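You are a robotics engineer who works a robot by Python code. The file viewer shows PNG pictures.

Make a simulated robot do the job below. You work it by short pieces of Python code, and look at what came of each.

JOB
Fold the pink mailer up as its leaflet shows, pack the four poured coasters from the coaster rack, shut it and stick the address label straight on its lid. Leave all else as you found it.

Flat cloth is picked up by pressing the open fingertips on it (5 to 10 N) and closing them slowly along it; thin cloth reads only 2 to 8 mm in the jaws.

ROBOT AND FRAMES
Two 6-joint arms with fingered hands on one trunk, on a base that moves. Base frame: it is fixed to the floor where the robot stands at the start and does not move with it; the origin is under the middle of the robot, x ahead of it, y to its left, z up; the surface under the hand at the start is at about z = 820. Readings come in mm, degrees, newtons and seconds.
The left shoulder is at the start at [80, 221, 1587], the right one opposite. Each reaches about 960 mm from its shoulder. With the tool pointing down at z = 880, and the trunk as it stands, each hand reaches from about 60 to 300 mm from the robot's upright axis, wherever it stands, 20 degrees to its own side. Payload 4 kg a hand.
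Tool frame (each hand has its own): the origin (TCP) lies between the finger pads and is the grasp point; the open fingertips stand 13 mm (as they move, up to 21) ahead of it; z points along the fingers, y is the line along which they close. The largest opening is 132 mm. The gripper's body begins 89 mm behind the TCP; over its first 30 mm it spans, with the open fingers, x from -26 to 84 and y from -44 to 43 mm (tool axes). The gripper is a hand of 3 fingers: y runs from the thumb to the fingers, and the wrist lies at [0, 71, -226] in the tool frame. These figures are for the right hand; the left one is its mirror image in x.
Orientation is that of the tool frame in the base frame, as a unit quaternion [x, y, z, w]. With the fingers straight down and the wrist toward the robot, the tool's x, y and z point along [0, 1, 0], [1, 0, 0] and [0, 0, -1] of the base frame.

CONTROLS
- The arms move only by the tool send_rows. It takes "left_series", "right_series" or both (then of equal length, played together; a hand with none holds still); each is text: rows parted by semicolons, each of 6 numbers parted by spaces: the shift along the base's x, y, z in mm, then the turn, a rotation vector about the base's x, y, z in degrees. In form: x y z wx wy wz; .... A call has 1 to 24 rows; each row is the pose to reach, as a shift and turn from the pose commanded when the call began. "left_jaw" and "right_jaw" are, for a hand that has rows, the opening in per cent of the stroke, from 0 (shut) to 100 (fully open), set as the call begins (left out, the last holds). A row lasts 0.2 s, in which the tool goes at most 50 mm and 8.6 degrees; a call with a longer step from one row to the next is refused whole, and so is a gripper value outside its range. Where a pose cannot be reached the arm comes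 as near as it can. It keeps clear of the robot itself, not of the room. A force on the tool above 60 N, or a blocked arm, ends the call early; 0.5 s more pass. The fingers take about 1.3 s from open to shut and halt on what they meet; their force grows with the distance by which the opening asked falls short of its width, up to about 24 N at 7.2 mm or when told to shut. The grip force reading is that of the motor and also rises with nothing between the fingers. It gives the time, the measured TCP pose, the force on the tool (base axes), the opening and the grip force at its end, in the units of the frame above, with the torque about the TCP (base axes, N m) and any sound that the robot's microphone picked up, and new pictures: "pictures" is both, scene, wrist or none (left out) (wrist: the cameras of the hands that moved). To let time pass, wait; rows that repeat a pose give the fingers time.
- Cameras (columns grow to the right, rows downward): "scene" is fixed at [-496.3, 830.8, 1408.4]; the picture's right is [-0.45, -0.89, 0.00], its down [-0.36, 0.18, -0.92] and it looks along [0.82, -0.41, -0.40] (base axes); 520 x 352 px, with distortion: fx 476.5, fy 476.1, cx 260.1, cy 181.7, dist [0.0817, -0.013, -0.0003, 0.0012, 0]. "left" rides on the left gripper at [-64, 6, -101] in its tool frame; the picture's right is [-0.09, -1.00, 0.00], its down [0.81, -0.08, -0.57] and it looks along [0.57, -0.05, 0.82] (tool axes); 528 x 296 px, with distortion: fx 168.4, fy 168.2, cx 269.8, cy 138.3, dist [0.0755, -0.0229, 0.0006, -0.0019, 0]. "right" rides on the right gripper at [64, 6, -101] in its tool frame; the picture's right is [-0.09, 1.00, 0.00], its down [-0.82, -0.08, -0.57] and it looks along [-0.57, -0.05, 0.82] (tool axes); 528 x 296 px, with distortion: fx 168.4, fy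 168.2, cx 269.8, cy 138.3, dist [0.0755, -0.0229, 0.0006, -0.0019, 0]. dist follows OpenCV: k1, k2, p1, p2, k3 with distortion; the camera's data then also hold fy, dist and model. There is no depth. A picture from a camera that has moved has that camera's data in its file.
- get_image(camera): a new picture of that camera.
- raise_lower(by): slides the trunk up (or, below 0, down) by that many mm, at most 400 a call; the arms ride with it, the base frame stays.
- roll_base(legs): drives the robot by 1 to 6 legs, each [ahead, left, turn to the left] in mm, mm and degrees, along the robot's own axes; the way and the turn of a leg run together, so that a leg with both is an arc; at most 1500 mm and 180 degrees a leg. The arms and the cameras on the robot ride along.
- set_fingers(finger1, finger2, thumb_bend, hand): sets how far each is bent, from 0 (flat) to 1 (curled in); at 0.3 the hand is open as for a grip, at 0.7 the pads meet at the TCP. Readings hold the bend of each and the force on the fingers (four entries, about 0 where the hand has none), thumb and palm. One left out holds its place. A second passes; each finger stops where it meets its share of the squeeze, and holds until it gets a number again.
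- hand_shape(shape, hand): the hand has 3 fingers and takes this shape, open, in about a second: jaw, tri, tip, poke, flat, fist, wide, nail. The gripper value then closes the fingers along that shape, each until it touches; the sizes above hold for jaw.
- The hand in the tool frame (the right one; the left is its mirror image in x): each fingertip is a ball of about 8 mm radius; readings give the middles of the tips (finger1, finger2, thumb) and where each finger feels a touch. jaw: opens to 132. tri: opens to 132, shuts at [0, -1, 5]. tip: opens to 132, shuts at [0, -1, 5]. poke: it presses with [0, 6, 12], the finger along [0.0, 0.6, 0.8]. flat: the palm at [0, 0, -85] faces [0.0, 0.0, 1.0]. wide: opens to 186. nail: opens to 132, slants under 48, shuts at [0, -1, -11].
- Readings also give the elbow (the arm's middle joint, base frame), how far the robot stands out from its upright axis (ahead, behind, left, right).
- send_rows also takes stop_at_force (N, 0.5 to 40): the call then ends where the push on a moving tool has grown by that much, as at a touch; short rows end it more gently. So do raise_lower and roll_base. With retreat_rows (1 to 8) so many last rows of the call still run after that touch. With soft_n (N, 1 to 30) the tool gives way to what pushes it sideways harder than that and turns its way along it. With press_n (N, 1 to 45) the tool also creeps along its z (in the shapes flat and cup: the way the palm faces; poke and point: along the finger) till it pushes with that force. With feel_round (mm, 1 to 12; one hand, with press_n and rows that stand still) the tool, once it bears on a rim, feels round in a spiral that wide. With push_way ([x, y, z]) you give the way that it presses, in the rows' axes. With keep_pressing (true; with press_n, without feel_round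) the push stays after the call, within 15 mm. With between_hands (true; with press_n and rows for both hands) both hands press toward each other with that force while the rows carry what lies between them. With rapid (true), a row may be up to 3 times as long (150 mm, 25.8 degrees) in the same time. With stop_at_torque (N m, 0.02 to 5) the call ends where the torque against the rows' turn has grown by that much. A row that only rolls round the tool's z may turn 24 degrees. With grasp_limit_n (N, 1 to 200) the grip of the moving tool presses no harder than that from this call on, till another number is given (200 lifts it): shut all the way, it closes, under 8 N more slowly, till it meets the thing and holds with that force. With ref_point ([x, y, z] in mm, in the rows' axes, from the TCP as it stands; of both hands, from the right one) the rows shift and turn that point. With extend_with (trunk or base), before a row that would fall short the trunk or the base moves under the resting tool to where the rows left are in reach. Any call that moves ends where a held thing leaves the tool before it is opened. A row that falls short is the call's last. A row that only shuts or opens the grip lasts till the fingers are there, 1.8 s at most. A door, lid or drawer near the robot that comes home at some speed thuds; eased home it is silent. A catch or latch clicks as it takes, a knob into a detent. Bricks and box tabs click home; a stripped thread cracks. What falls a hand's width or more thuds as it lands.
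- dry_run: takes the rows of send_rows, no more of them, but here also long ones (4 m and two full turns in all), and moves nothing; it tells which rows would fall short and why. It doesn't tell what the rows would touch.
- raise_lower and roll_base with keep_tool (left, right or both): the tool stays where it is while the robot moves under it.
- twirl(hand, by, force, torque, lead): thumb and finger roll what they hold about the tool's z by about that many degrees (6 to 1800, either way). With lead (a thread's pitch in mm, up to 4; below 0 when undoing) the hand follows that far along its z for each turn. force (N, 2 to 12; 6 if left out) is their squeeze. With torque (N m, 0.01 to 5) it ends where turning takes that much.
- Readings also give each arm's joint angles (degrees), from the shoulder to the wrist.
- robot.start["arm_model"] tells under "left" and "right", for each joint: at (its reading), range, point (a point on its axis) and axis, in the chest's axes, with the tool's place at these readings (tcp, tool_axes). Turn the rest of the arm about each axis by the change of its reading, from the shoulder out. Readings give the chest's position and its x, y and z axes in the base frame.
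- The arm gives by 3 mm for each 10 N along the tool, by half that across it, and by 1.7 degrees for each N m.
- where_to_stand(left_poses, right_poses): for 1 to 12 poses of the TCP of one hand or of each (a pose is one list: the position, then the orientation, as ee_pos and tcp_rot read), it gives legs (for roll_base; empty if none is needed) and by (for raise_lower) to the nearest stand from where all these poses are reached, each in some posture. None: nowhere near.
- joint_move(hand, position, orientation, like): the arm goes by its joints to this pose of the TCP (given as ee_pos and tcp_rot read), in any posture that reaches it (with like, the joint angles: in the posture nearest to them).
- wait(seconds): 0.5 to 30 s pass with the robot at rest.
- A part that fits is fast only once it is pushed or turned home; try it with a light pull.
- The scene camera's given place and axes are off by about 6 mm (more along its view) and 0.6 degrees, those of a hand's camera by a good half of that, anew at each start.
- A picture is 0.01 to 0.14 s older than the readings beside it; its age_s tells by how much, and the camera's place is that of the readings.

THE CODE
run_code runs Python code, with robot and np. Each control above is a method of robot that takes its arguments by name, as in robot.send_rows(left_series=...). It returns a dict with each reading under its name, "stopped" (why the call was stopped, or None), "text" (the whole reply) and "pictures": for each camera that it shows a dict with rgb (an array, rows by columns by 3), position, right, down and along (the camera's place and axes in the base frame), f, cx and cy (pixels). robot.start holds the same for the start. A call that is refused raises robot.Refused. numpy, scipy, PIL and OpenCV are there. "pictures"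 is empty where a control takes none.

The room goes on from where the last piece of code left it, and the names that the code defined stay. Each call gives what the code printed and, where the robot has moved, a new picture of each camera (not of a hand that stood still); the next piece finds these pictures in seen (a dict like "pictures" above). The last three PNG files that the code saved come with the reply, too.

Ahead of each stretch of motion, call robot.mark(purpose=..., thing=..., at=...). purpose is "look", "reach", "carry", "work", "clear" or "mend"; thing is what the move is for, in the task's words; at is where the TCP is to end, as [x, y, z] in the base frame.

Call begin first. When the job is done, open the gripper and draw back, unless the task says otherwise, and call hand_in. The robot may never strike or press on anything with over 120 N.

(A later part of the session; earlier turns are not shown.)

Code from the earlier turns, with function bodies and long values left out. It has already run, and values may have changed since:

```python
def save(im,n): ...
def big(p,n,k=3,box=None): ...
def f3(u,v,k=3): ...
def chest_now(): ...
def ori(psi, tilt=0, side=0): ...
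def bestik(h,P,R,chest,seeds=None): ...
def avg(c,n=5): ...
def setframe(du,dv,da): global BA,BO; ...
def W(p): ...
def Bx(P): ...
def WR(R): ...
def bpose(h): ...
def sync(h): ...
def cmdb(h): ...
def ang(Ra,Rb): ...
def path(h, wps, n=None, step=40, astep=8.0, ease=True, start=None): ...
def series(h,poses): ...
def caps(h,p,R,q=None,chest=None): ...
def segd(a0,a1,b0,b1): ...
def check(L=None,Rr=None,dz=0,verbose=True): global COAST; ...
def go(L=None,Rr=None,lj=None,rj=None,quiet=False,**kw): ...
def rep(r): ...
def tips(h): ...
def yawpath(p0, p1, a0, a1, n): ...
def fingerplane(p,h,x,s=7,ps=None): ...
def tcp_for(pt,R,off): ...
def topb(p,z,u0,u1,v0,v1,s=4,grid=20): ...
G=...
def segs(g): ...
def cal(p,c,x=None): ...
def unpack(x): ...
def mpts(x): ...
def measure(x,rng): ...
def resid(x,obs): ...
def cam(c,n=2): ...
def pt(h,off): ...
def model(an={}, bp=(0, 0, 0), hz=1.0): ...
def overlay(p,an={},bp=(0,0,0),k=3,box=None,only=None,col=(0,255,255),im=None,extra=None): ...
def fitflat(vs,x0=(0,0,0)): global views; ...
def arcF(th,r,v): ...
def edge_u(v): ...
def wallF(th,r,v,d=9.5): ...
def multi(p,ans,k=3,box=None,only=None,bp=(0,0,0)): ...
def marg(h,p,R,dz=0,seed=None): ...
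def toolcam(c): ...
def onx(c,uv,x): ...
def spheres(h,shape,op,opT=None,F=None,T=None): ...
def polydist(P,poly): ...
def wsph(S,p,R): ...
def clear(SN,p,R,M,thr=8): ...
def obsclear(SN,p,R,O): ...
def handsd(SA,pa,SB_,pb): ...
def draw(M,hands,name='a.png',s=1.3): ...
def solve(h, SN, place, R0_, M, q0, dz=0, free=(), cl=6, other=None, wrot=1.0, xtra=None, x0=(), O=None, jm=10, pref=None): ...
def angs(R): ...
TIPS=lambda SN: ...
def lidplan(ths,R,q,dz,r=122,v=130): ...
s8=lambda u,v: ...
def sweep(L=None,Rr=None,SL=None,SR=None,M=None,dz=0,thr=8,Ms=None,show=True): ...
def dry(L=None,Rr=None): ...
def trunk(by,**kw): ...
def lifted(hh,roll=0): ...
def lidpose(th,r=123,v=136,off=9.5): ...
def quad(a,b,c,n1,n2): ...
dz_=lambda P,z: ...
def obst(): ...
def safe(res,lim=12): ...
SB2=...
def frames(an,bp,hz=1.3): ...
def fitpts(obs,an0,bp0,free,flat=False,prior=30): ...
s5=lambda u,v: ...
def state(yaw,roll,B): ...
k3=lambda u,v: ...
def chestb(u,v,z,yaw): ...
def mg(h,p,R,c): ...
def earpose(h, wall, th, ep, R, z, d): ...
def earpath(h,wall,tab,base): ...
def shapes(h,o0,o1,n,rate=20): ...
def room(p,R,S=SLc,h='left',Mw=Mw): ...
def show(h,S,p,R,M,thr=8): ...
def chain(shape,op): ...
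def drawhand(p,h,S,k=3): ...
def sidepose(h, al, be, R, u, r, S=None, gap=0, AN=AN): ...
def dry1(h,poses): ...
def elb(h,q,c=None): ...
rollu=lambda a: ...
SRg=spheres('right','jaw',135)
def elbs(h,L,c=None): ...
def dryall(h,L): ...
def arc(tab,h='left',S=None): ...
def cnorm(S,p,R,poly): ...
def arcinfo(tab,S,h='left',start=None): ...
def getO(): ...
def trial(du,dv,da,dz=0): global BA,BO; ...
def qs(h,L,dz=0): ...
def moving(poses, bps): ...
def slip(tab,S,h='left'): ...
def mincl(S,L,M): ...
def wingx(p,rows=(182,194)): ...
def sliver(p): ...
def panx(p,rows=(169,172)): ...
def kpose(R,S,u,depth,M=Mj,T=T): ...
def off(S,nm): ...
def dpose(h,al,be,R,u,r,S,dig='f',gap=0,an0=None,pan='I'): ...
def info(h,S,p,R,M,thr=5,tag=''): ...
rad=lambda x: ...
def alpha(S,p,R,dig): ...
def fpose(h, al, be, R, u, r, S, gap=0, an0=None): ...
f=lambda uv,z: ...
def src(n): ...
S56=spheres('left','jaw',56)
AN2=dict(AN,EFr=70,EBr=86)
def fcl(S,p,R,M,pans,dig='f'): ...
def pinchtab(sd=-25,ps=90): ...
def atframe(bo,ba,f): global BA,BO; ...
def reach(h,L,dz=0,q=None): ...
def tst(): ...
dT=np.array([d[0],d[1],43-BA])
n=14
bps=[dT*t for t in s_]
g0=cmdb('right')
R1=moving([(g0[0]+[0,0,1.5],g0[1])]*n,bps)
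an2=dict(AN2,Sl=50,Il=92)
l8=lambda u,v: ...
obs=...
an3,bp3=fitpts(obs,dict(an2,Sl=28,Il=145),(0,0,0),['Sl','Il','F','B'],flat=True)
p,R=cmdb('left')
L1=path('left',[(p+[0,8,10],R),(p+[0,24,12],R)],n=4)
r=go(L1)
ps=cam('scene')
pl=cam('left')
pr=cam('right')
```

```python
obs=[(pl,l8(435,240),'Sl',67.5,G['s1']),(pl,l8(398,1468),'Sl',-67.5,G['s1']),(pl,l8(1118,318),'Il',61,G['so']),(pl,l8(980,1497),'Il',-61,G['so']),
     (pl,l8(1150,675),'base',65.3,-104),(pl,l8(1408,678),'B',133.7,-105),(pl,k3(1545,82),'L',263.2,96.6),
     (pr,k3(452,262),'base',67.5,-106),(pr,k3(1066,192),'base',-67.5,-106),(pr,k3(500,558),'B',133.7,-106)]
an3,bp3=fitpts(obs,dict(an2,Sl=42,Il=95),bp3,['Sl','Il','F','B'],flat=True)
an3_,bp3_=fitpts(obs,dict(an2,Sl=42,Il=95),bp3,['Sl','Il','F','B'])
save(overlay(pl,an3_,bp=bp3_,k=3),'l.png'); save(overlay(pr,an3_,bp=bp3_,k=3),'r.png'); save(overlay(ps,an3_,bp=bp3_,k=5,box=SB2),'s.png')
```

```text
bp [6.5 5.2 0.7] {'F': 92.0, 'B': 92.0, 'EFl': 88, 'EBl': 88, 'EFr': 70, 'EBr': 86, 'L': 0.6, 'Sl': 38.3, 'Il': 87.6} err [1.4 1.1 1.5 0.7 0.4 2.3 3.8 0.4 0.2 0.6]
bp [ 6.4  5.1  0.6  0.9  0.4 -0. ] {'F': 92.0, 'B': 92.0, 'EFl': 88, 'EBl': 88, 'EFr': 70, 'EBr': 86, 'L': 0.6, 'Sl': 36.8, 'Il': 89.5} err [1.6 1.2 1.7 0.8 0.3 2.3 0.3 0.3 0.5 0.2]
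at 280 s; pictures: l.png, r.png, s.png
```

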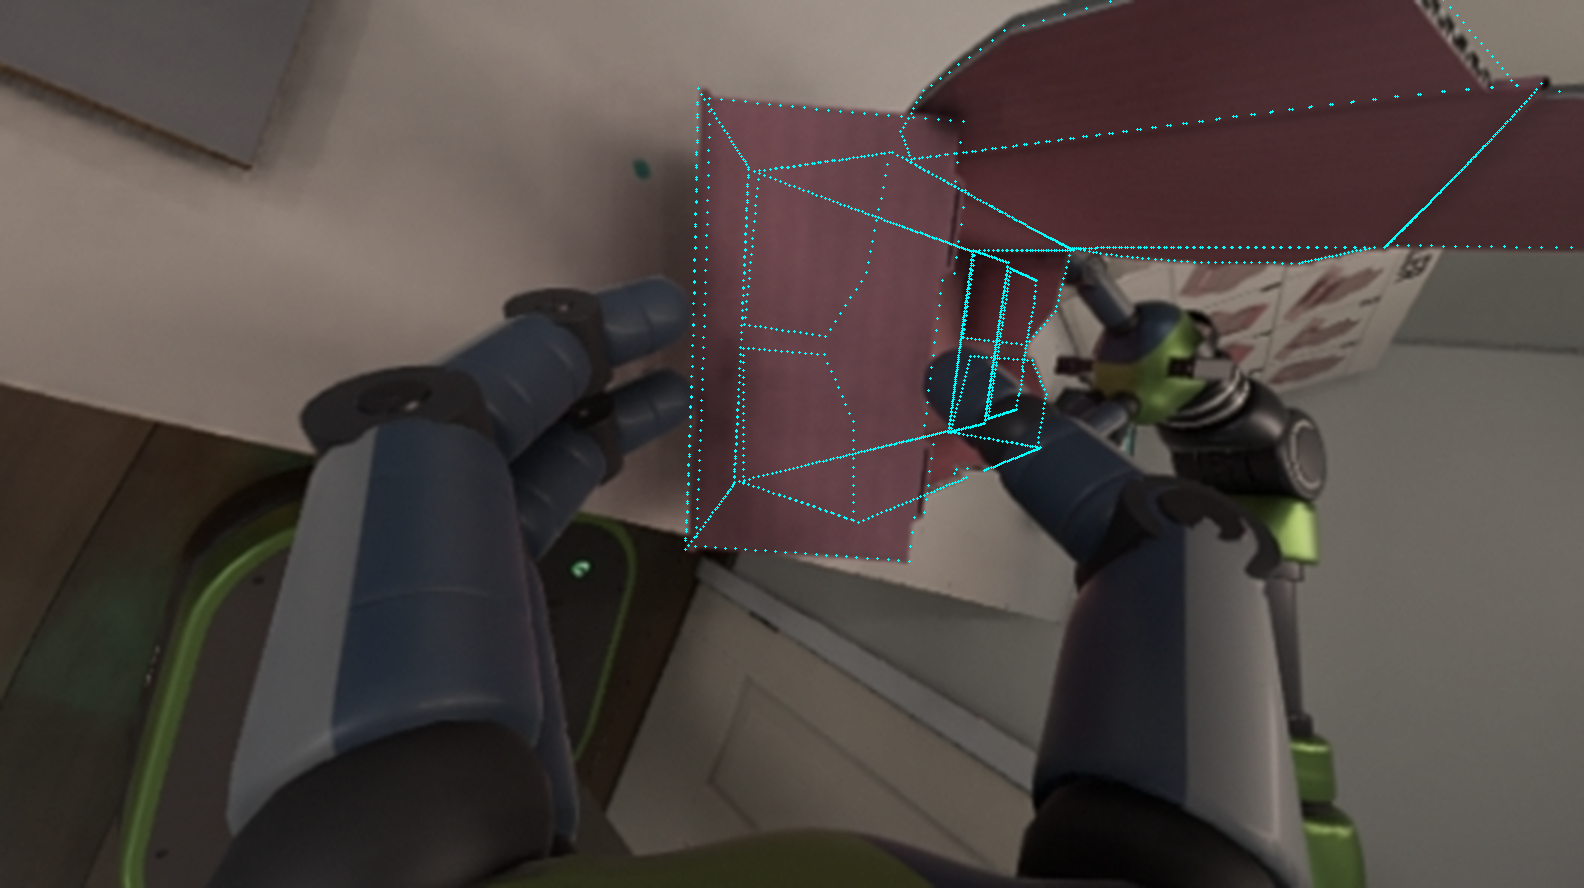

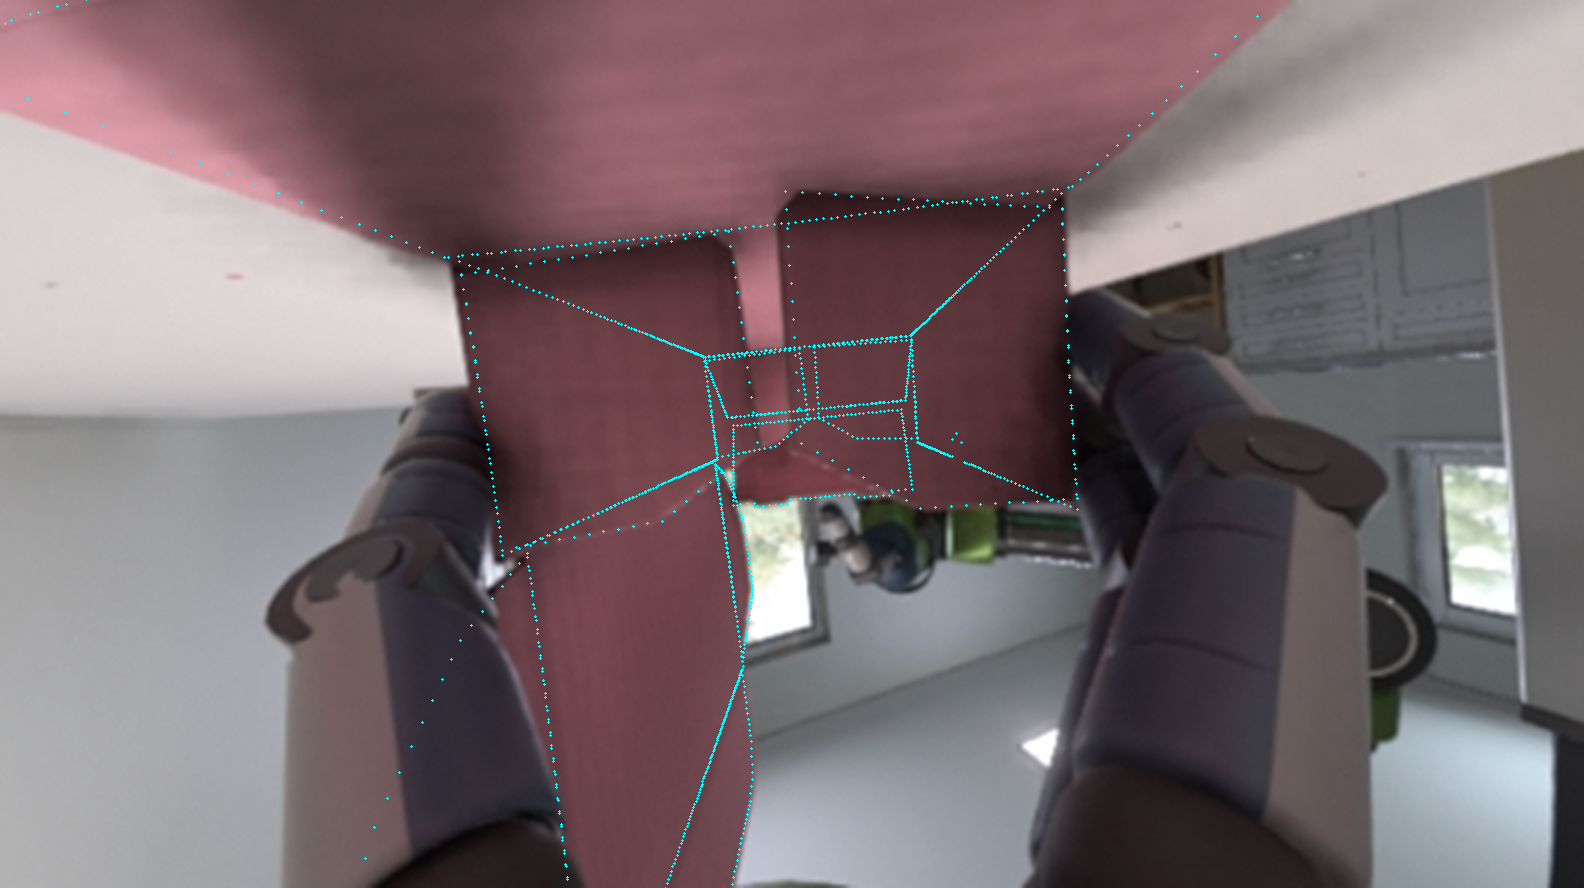

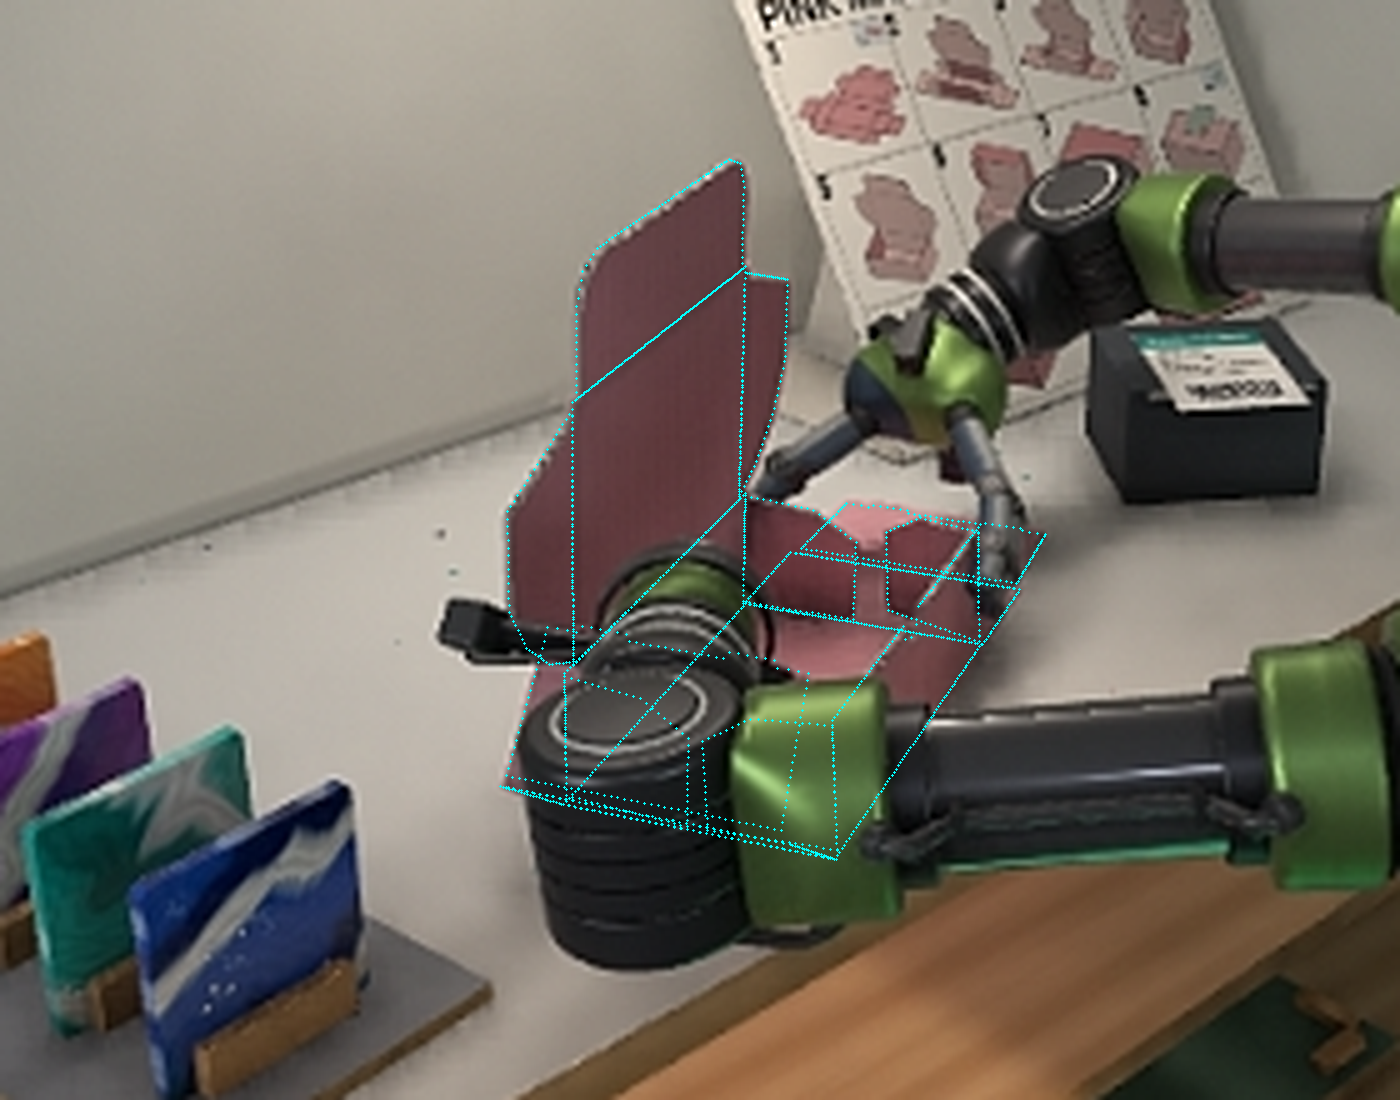

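```python
setframe(6.4,5.1,0.7); O=getO(); ch=chest_now()
TP=[(38,90,-56,58),(50,94,-50,55),(60,95,-45,54),(70,96,-39,52),(80,97,-32,51),(89,98,-24,50),(90,112,-22,49),(90,126,-18,48),(90,140,-12,49),(90,152,-4,50)]
PT=pinchtab(-24,89)
for (p,R,M),t in zip(PT,TP):
    info('left',S56,p,R,M,thr=2,tag=str(t)); print('     rho',[round(np.linalg.norm((p+R@off(S56,k))[1:]-[108.2,1.3])) for k in('f1tip','f2tip')])
p0,R0_=PT[0][:2]
La=path('left',[(p0+[0,17,8],ori(89,-53,-24)),(p0+[0,8,-2],R0_)],n=4)
Lr=path('left',[(p,R) for p,R,M in PT[:6]],n=7,start=La[-1])
sweep(La,None,S56,SRg,model(dict(an3)),thr=14)
print(elbs('left',La+Lr),dryall('left',La+Lr)); print(qs('left',La+Lr)[3])
```

```text
(38, 90, -56, 58) [-1, 157, 73] [89, -56, -24] {'th': [0, 134, 101], 'f1': [12, 178, 44], 'f2': [-10, 170, 38]} {'f2tip-Sl': -0.2, 'f2tip-Pl': -0.2, 'thtip-Il': -0.0} {}
     rho [81, 72]
(50, 94, -50, 55) [-1, 138, 74] [89, -50, -24] {'th': [0, 112, 100], 'f1': [12, 161, 47], 'f2': [-10, 154, 41]} {'f1tip-Sl': 1.5, 'f2tip-Sl': 0.1, 'f1tip-Pl': 1.5, 'thtip-Il': -0.2} {}
     rho [70, 60]
(60, 95, -45, 54) [-1, 123, 75] [89, -45, -24] {'th': [0, 95, 98], 'f1': [12, 149, 50], 'f2': [-10, 142, 43]} {'f1tip-Sl': 1.3, 'f2tip-Sl': -0.9, 'thtip-Il': -0.2} {}
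     rho [63, 53]
(70, 96, -39, 52) [-1, 110, 73] [89, -39, -24] {'th': [0, 80, 93], 'f1': [12, 138, 50], 'f2': [-10, 133, 43]} {'f2tip-Sl': -0.8, 'thtip-Il': -0.2} {}
     rho [57, 48]
(80, 97, -32, 51) [-1, 98, 69] [89, -32, -24] {'th': [0, 65, 85], 'f1': [12, 128, 50], 'f2': [-10, 124, 42]} {'f1tip-Sl': 1.9, 'f2tip-Sl': -1.4, 'thtip-Il': -0.2} {}
     rho [53, 44]
(89, 98, -24, 50) [-1, 88, 65] [89, -24, -24] {'th': [0, 54, 77], 'f1': [13, 121, 51], 'f2': [-9, 117, 42]} {'f2tip-EFl': 0.8, 'f2tip-Sl': -1.0, 'thtip-Il': -0.2} {}
     rho [51, 42]
(90, 112, -22, 49) [-1, 89, 53] [89, -22, -24] {'th': [0, 54, 63], 'f1': [13, 122, 40], 'f2': [-9, 119, 31]} {'f2tip-Sl': 1.0, 'thtip-Il': -0.2} {}
     rho [41, 31]
(90, 126, -18, 48) [-1, 93, 44] [89, -18, -24] {'th': [0, 58, 52], 'f1': [13, 128, 33], 'f2': [-9, 125, 24]} {'thtip-Il': -0.2} {}
     rho [37, 28]
(90, 140, -12, 49) [-1, 99, 36] [89, -12, -24] {'th': [0, 63, 40], 'f1': [13, 134, 29], 'f2': [-9, 133, 19]} {'thtip-Il': -0.0} {}
     rho [38, 31]
(90, 152, -4, 50) [-1, 106, 32] [89, -4, -24] {'th': [0, 70, 31], 'f1': [13, 142, 30], 'f2': [-9, 142, 20]} {'thtip-Il': -0.1} {}
     rho [44, 39]
4 rows {'l thtip-Il': (3.1, 3), 'r J7': (14.0, 0), 'l f23-Sl': (13.6, 3), 'l f2tip-Sl': (8.2, 3), 'l f23-Pl': (13.6, 3), 'l f2tip-Pl': (8.2, 3), 'l f2tip-Il': (11.0, 3), 'l th3-Il': (7.8, 3)}
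  end q {'left': [35, -9, 84, 97, -94, 62], 'right': [3, 11, 67, 66, -62, 158]}
[(37, 193), (45, 198), (52, 203), (56, 206), (45, 201), (34, 199), (26, 199), (20, 201), (16, 204), (14, 207), (14, 211)] every row is in reach
[35, -9, 84, 97, -94, 62]
at 280 s; pictures: scene
```

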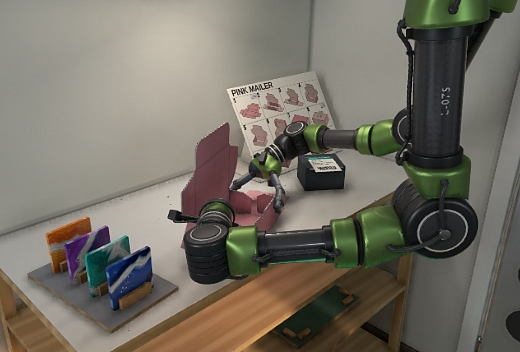

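```python
TP[0]=(39,98,-58,56); TP[1]=(50,98,-51,54); TP[2]=(60,98,-45,53); TP[3]=(70,98,-39,52)
PT=pinchtab(-24,89)
for (p,R,M),t in list(zip(PT,TP))[:4]:
    info('left',S56,p,R,M,thr=2,tag=str(t)); print('     rho',[round(np.linalg.norm((p+R@off(S56,k))[1:]-[108.2,1.3])) for k in('f1tip','f2tip')])
p0,R0_=PT[0][:2]
La=path('left',[(p0+[0,22,10],ori(89,-54,-24)),(p0+[0,10,-1],R0_)],n=4)
Lr=path('left',[(p,R) for p,R,M in PT[:6]],n=8,start=La[-1])
res=sweep(La,None,S56,SRg,model(dict(an3)),thr=14)
d_=dryall('left',La+Lr); print(elbs('left',La+Lr),d_)
if d_.startswith('every'):
    robot.mark(purpose='work',thing='pink mailer left side wall',at=W(Lr[-1][0]).tolist())
    r=go(La+Lr); print(tips('left'))
    ps=cam('scene'); pl=cam('left'); pr=cam('right'); an4=dict(AN2,Sl=89,Il=98)
    save(overlay(pl,an4,k=3),'l.png'); save(overlay(pr,an4,k=3),'r.png'); save(overlay(ps,an4,k=5,box=SB2),'s.png')
```

```text
(39, 98, -58, 56) [-1, 149, 67] [89, -58, -24] {'th': [0, 126, 96], 'f1': [12, 168, 37], 'f2': [-10, 160, 31]} {'f1tip-Sl': 0.4, 'f2tip-Sl': -0.5, 'f1tip-Pl': 0.4, 'thtip-Il': -0.2} {}
     rho [69, 60]
(50, 98, -51, 54) [-1, 135, 71] [89, -51, -24] {'th': [0, 110, 96], 'f1': [12, 158, 43], 'f2': [-10, 151, 37]} {'f1tip-Sl': 1.9, 'f2tip-Sl': 0.3, 'thtip-Il': -0.2} {}
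     rho [65, 55]
(60, 98, -45, 53) [-1, 122, 72] [89, -45, -24] {'th': [0, 94, 95], 'f1': [12, 148, 47], 'f2': [-10, 141, 40]} {'f2tip-Sl': -0.1, 'thtip-Il': -0.2} {}
     rho [60, 51]
(70, 98, -39, 52) [-1, 110, 71] [89, -39, -24] {'th': [0, 79, 91], 'f1': [12, 137, 49], 'f2': [-10, 132, 41]} {'f1tip-Sl': 1.9, 'f2tip-Sl': -0.9, 'thtip-Il': -0.2} {}
     rho [56, 46]
4 rows {'l f2tip-Pl': (5.8, 3), 'l thtip-Il': (-4.3, 3), 'l f2tip-Il': (11.3, 3), 'r J7': (14.0, 0), 'l f2tip-Sl': (5.7, 3), 'l th3-Il': (0.5, 3), 'l f1tip-Sl': (8.5, 3), 'l f23-Sl': (8.9, 3), 'l f13-Sl': (13.8, 3), 'l f1tip-Pl': (8.5, 3), 'l f23-Pl': (8.9, 3), 'l f13-Pl': (13.8, 3), 'l f23-Il': (12.9, 3), 'l th2-Il': (9.6, 3), 'l f1tip-Il': (11.4, 3)}
  end q {'left': [34, -9, 81, 99, -94, 60], 'right': [3, 11, 67, 66, -62, 158]}
[(38, 194), (47, 199), (54, 204), (59, 208), (50, 204), (40, 201), (32, 199), (25, 199), (19, 201), (16, 204), (14, 208), (14, 211)] every row is in reach
t 282.9 stopped: None chest z 1452.4
  left box [-0.1 90.4 65.9] err [1.  2.3 0.5] 0.6 F [0.4 6.2 3. ] open 57.9 ff [2.2, 3.1, 0.0, 0.0, 1.2, 0.1]
  right box [  -6.5 -101.4   40.6] err [ 0.1 -2.3  2.1] 0.7 F [-0.9 -2.6  4.8] open 130.7 ff [16.8, 11.0, 0.0, 0.0, 26.1, 0.0]
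     left_touch: [[-10.7, 32.0, 6.6], [11.8, 33.8, 6.6], [3.3, -32.0, 10.2]]
     right_touch: [[12.4, 58.8, 4.9], [-11.4, 59.7, 5.6], [-1.1, -74.1, -8.4]]
     left joints allow a turn about the tool's z of: [280.0, -50.0]
     stops so far: 1, the hardest at 64 N
[[ 14.5681633  125.27018361  50.78947505]
 [ -7.69379057 122.91658579  40.1967423 ]
 [  1.13117783  56.19130833  76.92979662]]
at 283 s; pictures: scene, left, l.png, r.png, s.png
```

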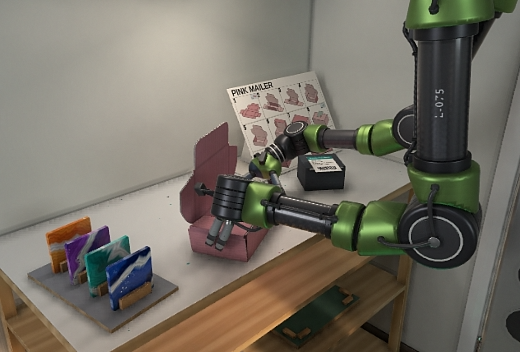

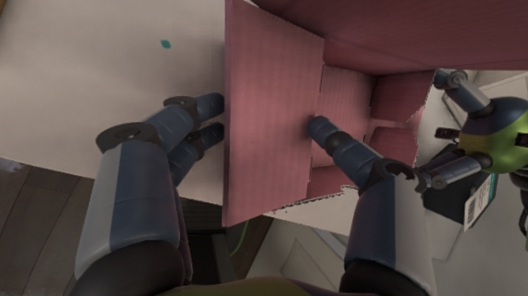

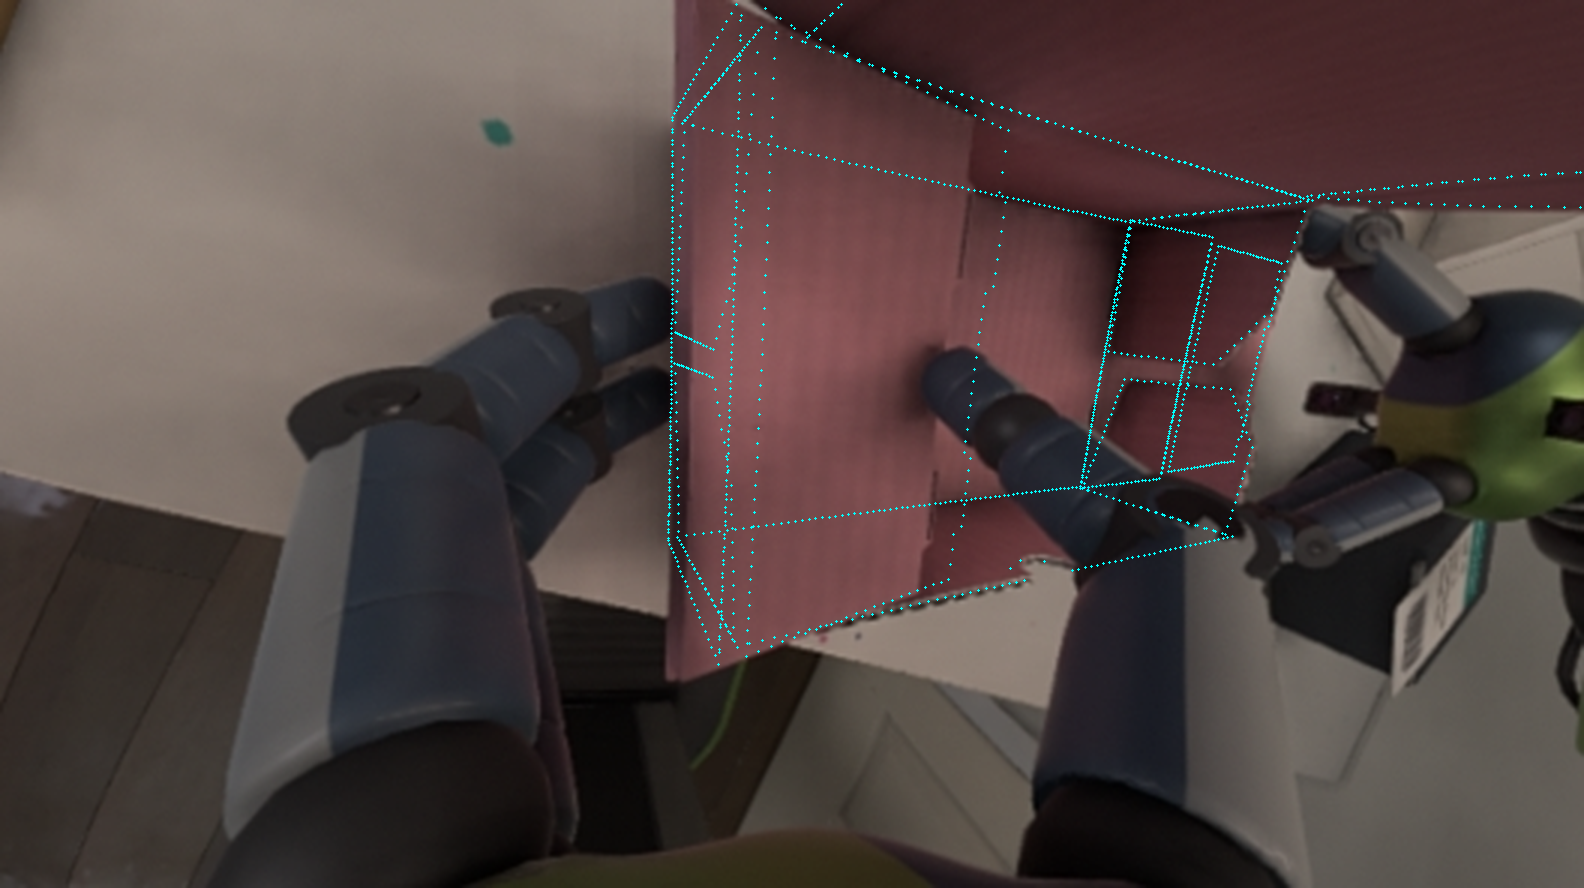

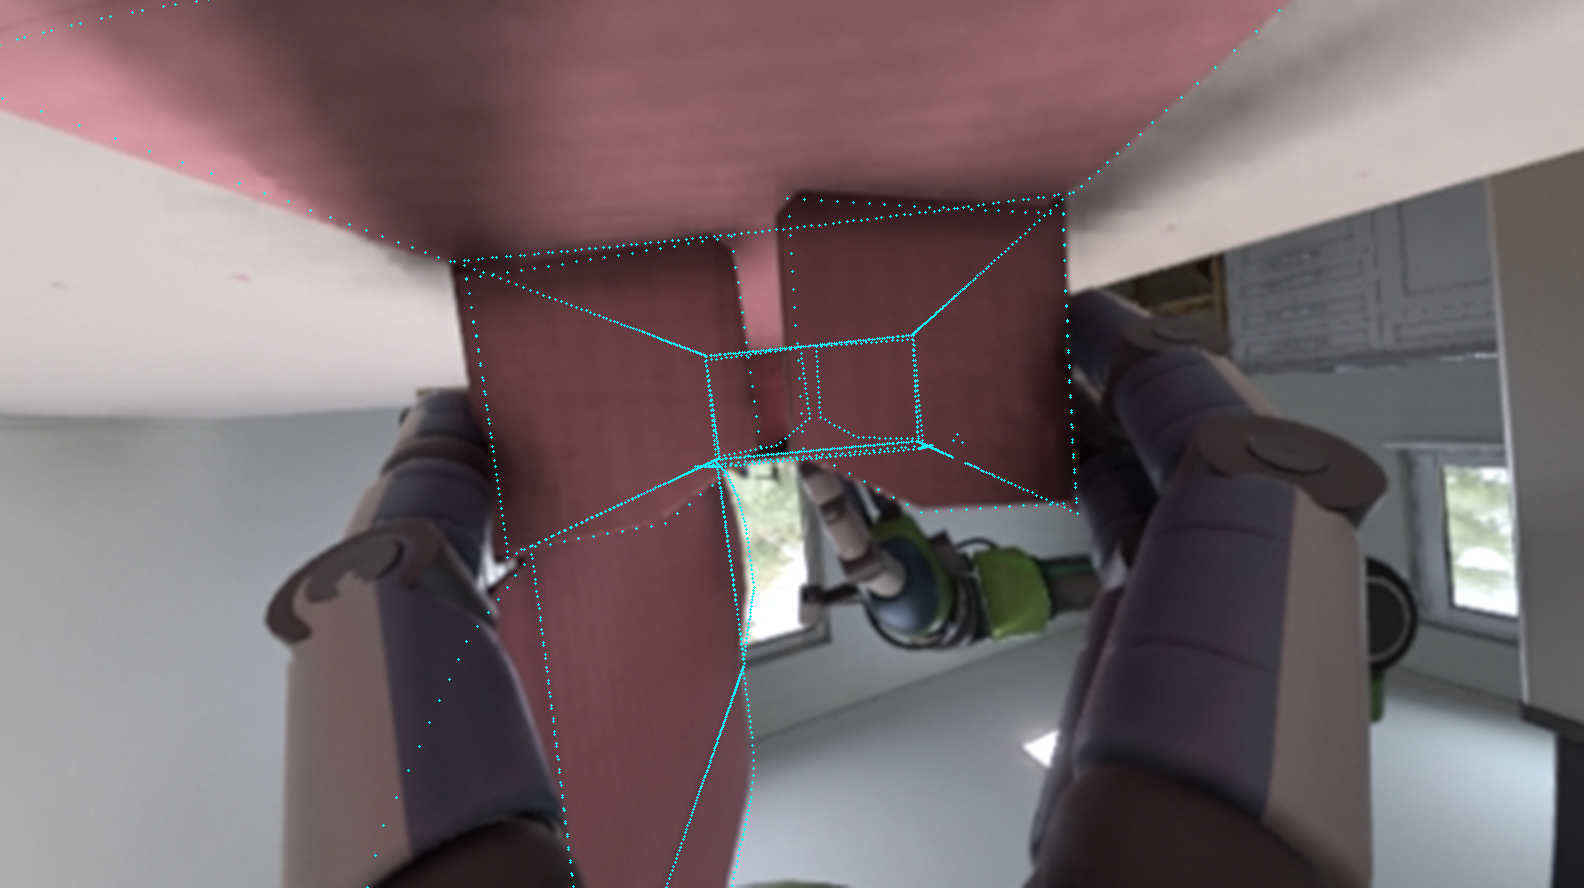

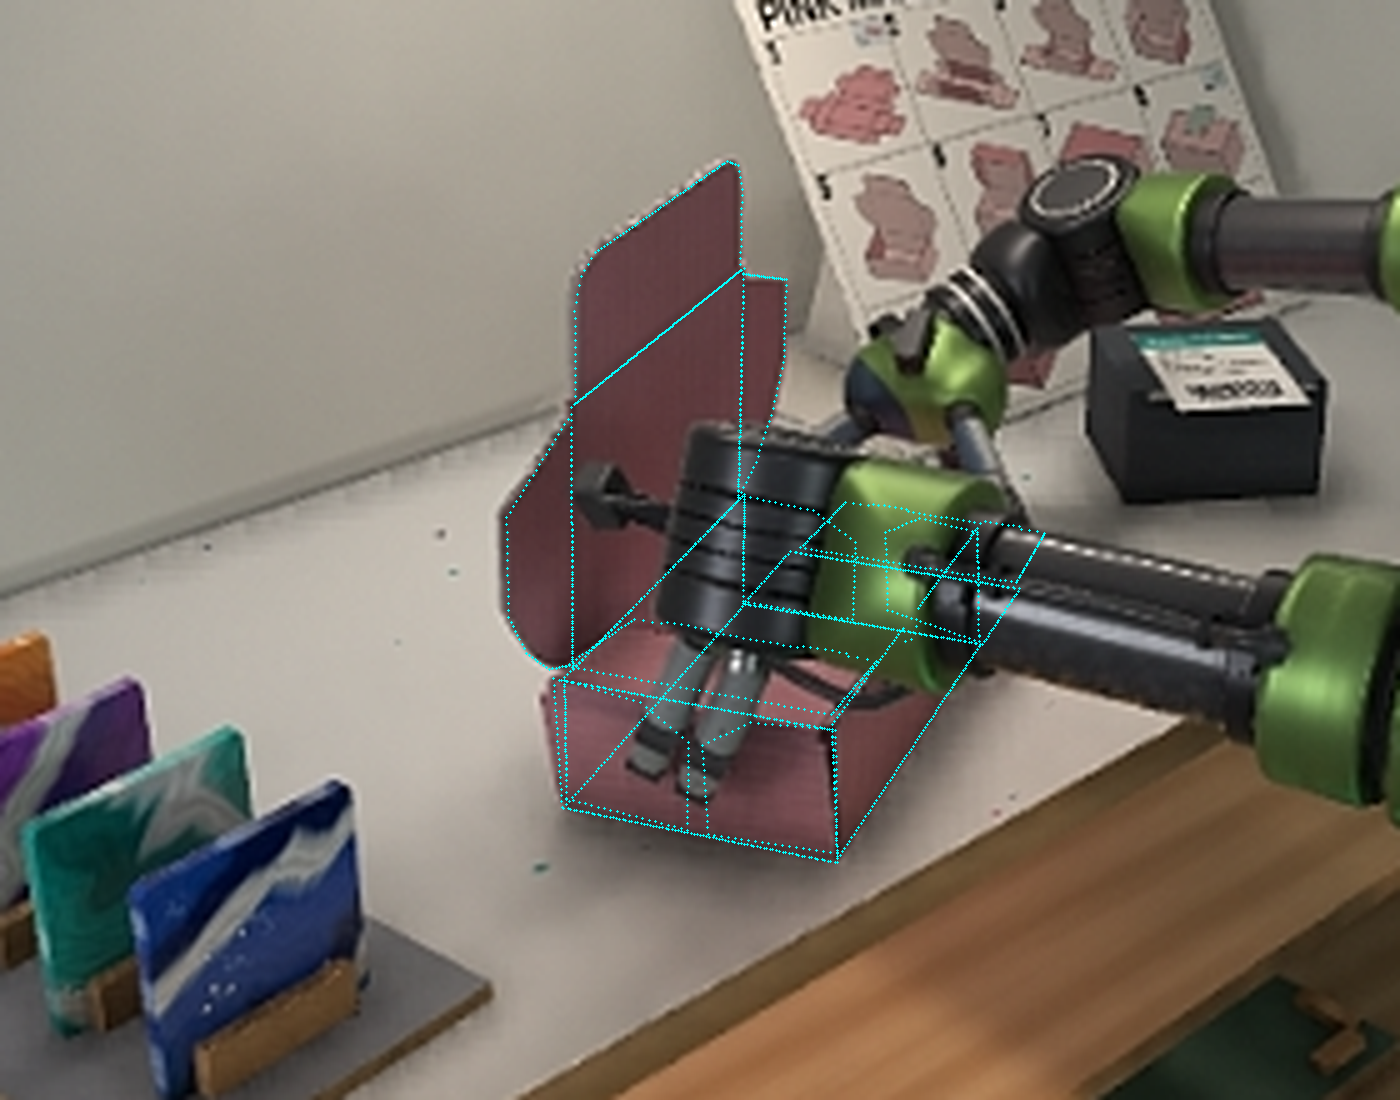

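```python
big(pl,'l.png',k=7,box=(200,0,400,240)); big(ps,'s.png',k=14,box=(175,205,275,275))
obs=[(pl,k3(672,682),'Sl',-67.5,G['s1']),(pl,k3(918,588),'Il',-61,G['so']),(pl,k3(974,118),'Il',61,G['so']),(ps,s5(545,697),'Sl',67.5,G['s1']),(ps,s5(825,742),'Sl',-67.5,G['s1']),
     (ps,s5(838,860),'base',-67.5,108.2),(ps,s5(566,806),'base',67.5,108.2),(pl,k3(1130,222),'base',65.3,-104),(pl,k3(1306,210),'B',133.7,-105),
     (pr,k3(452,262),'base',67.5,-106),(pr,k3(1066,192),'base',-67.5,-106),(pr,k3(500,558),'B',133.7,-106)]
an3,bp3=fitpts(obs,dict(an4),(0,0,0),['Sl','Il','F','B'],flat=True)
```

```text
bp [ 0.  -1.7  0.6] {'F': 92.0, 'B': 93.8, 'EFl': 88, 'EBl': 88, 'EFr': 70, 'EBr': 86, 'L': 0.6, 'Sl': 78.1, 'Il': 107.5} err [1.5 0.8 0.9 0.7 1.  0.6 0.2 1.4 3.2 1.4 1.  2.1]
at 283 s; pictures: l.png, s.png
```

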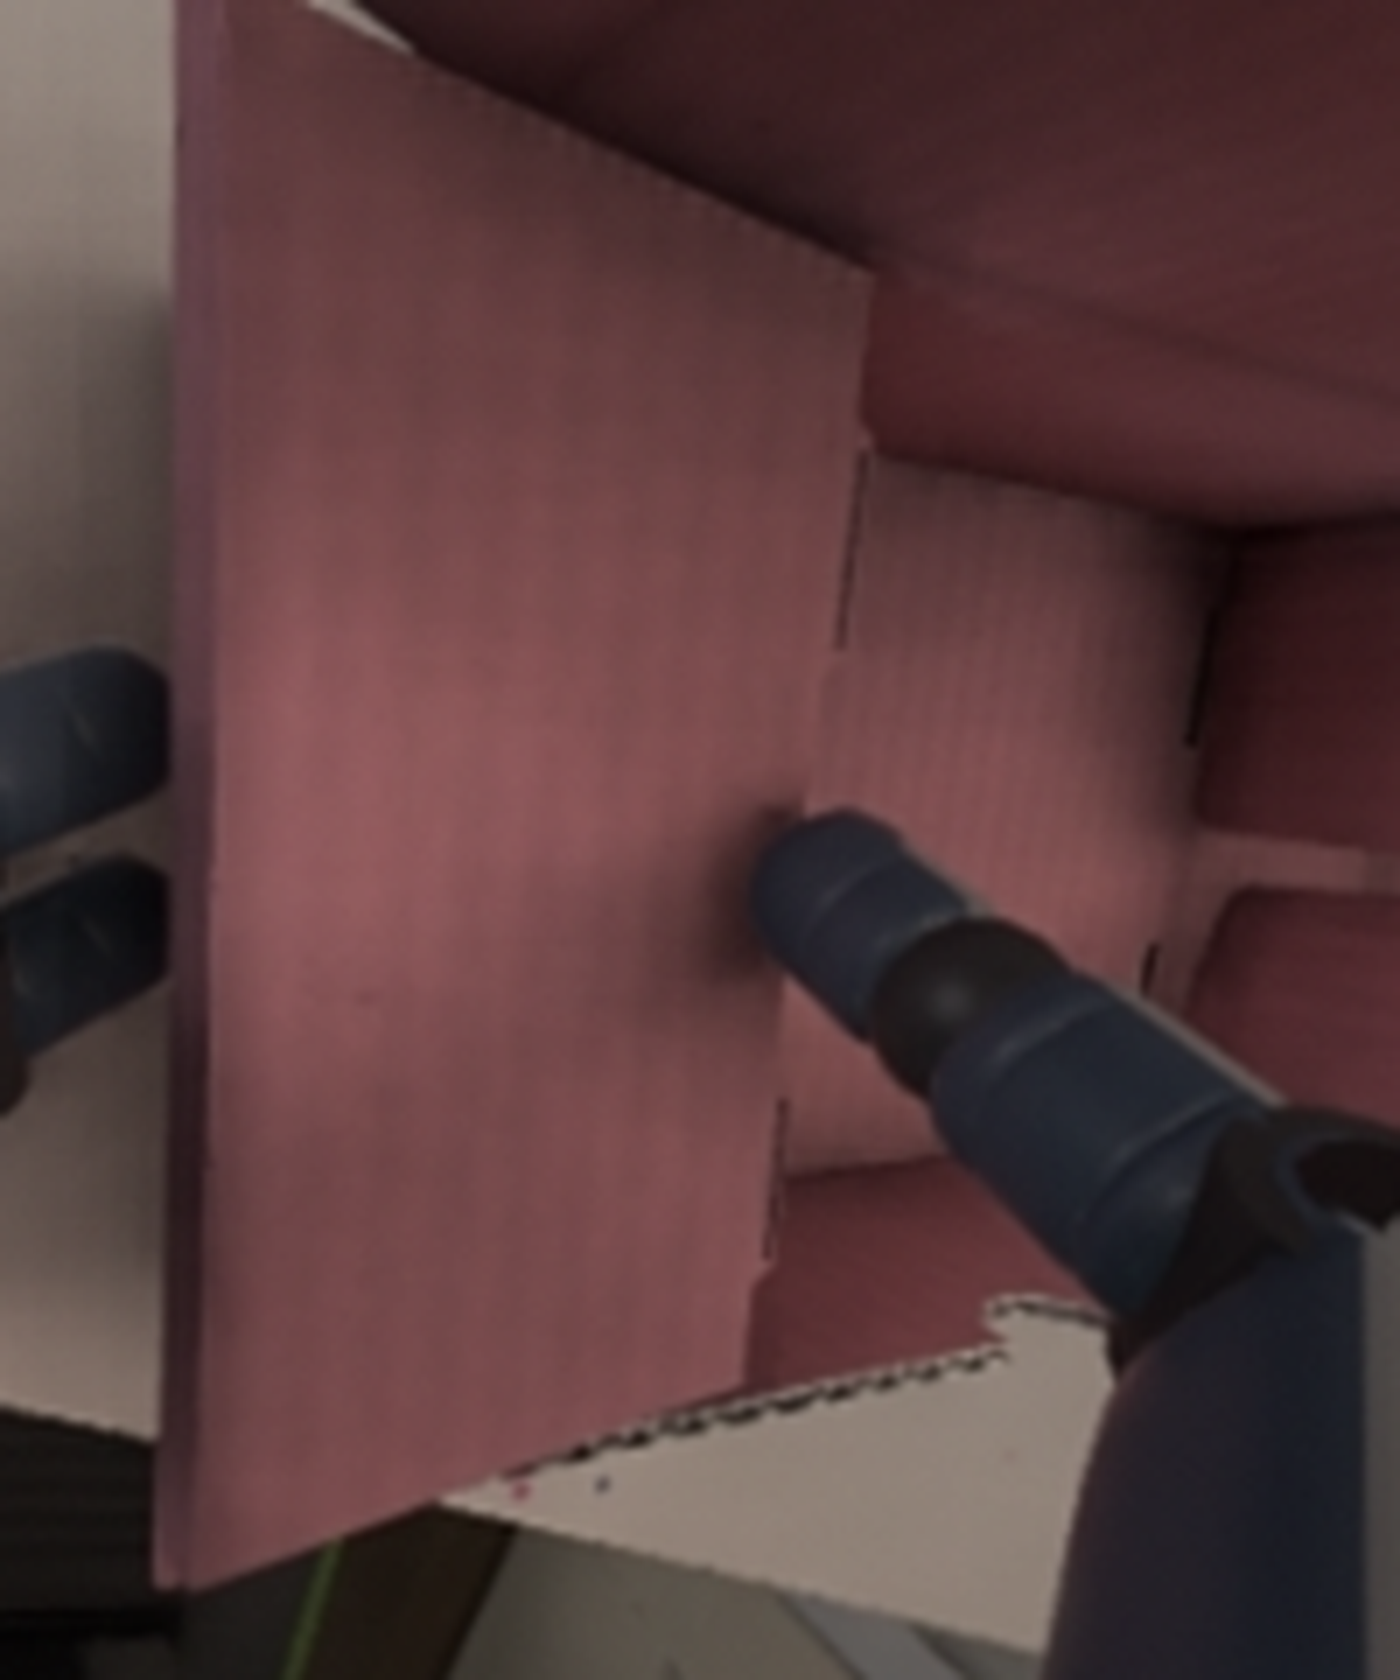

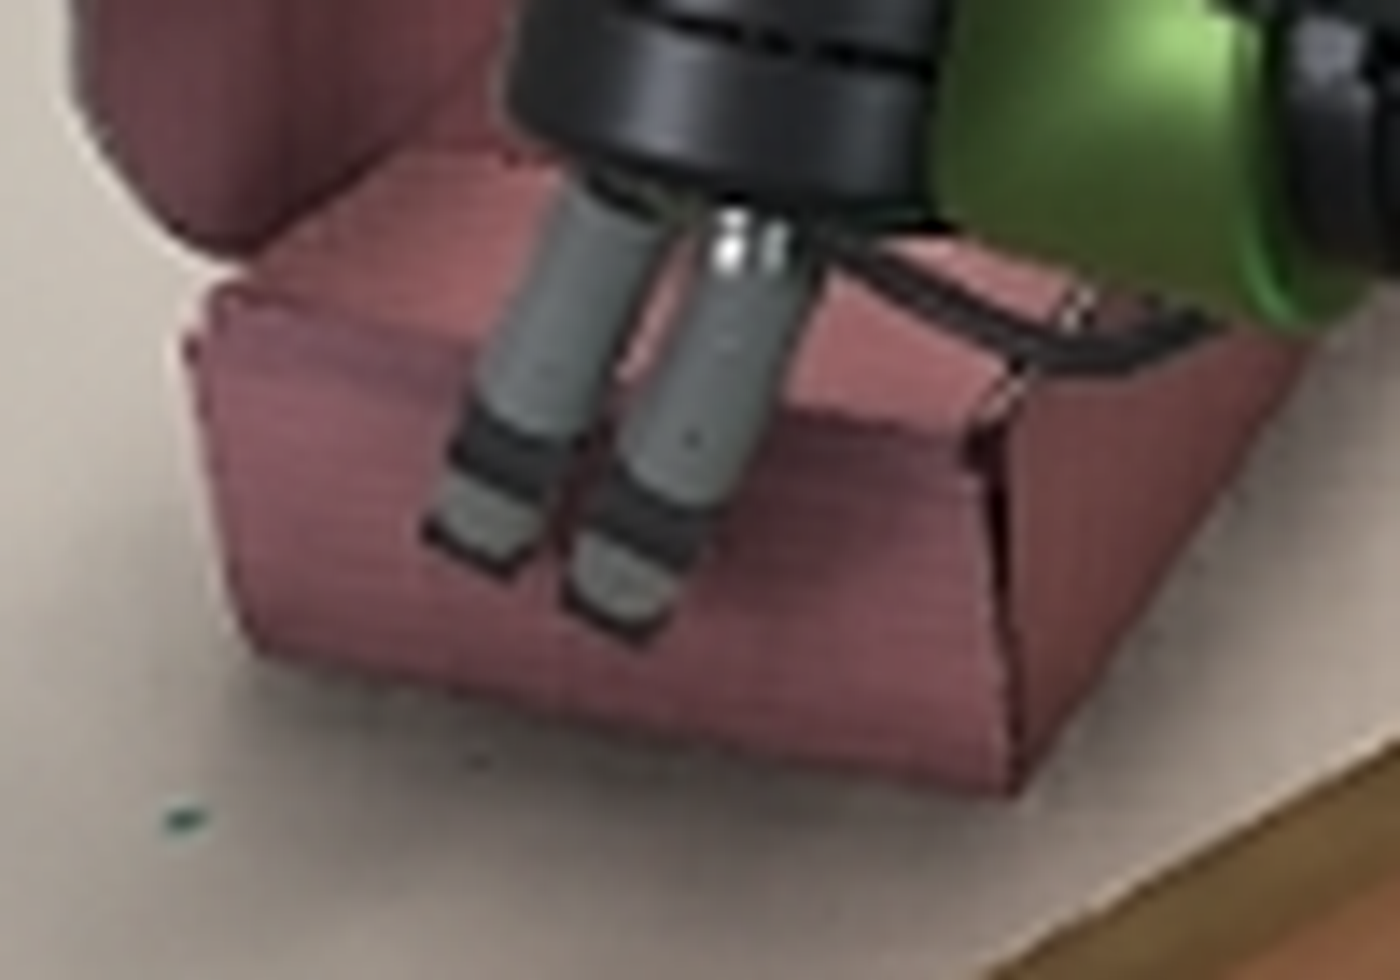

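```python
r=go(Rr=[cmdb('right')]*3,grasp_limit_n=4); print(tips('left'),tips('right'))
ps=cam('scene'); pl=cam('left'); pr=cam('right')
save(overlay(pl,an4,k=3),'l.png'); save(overlay(pr,an4,k=3),'r.png'); save(overlay(ps,an4,k=5,box=SB2),'s.png')
```

```text
t 284.4 stopped: stopped in row 3 (left hand): the held thing left the tool; the commanded pose is now the measured one chest z 1452.8
  left box [-0.8 89.7 64.1] err [ 0.3  1.6 -1.3] 0.5 F [-1.1  2.5 -0.2] open 56.9 ff [0.6, 2.2, 0.0, 0.0, 0.0, 0.0]
  right box [  -6.1 -103.1   40.5] err [0. 0. 0.] 0.0 F [ 0.  -3.2 -0.7] open 129.4 ff [7.1, 1.2, 0.1, 0.1, 9.2, 0.0]
     left_mean force: [-3.77, 3.61, 1.95]
     left_touch: [[-10.3, 29.8, 5.9], [11.0, 30.4, 7.1], -]
     right_mean force: [2.21, -1.51, 4.36]
     right_touch: [[11.8, 61.7, 3.4], [-11.4, 60.5, -16.0], [-1.0, -72.8, -8.3]]
     right joints allow a turn about the tool's z of: [10.0, -70.0]
     stops so far: 1, the hardest at 64 N
     stopped in row 3 (left hand): the held thing left the tool; the commanded pose is now the measured one
[[ 13.29982794 122.63947084  49.04796544]
 [ -9.31275338 120.92872431  40.10344129]
 [  0.89157559  54.60969794  75.87938868]] [[ -73.63907323 -105.59185607   29.62033992]
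 [ -73.7318836   -90.70709105   48.78085026]
 [  75.83765634 -104.60969386   39.37445052]]
at 284 s; pictures: scene, l.png, r.png, s.png
```

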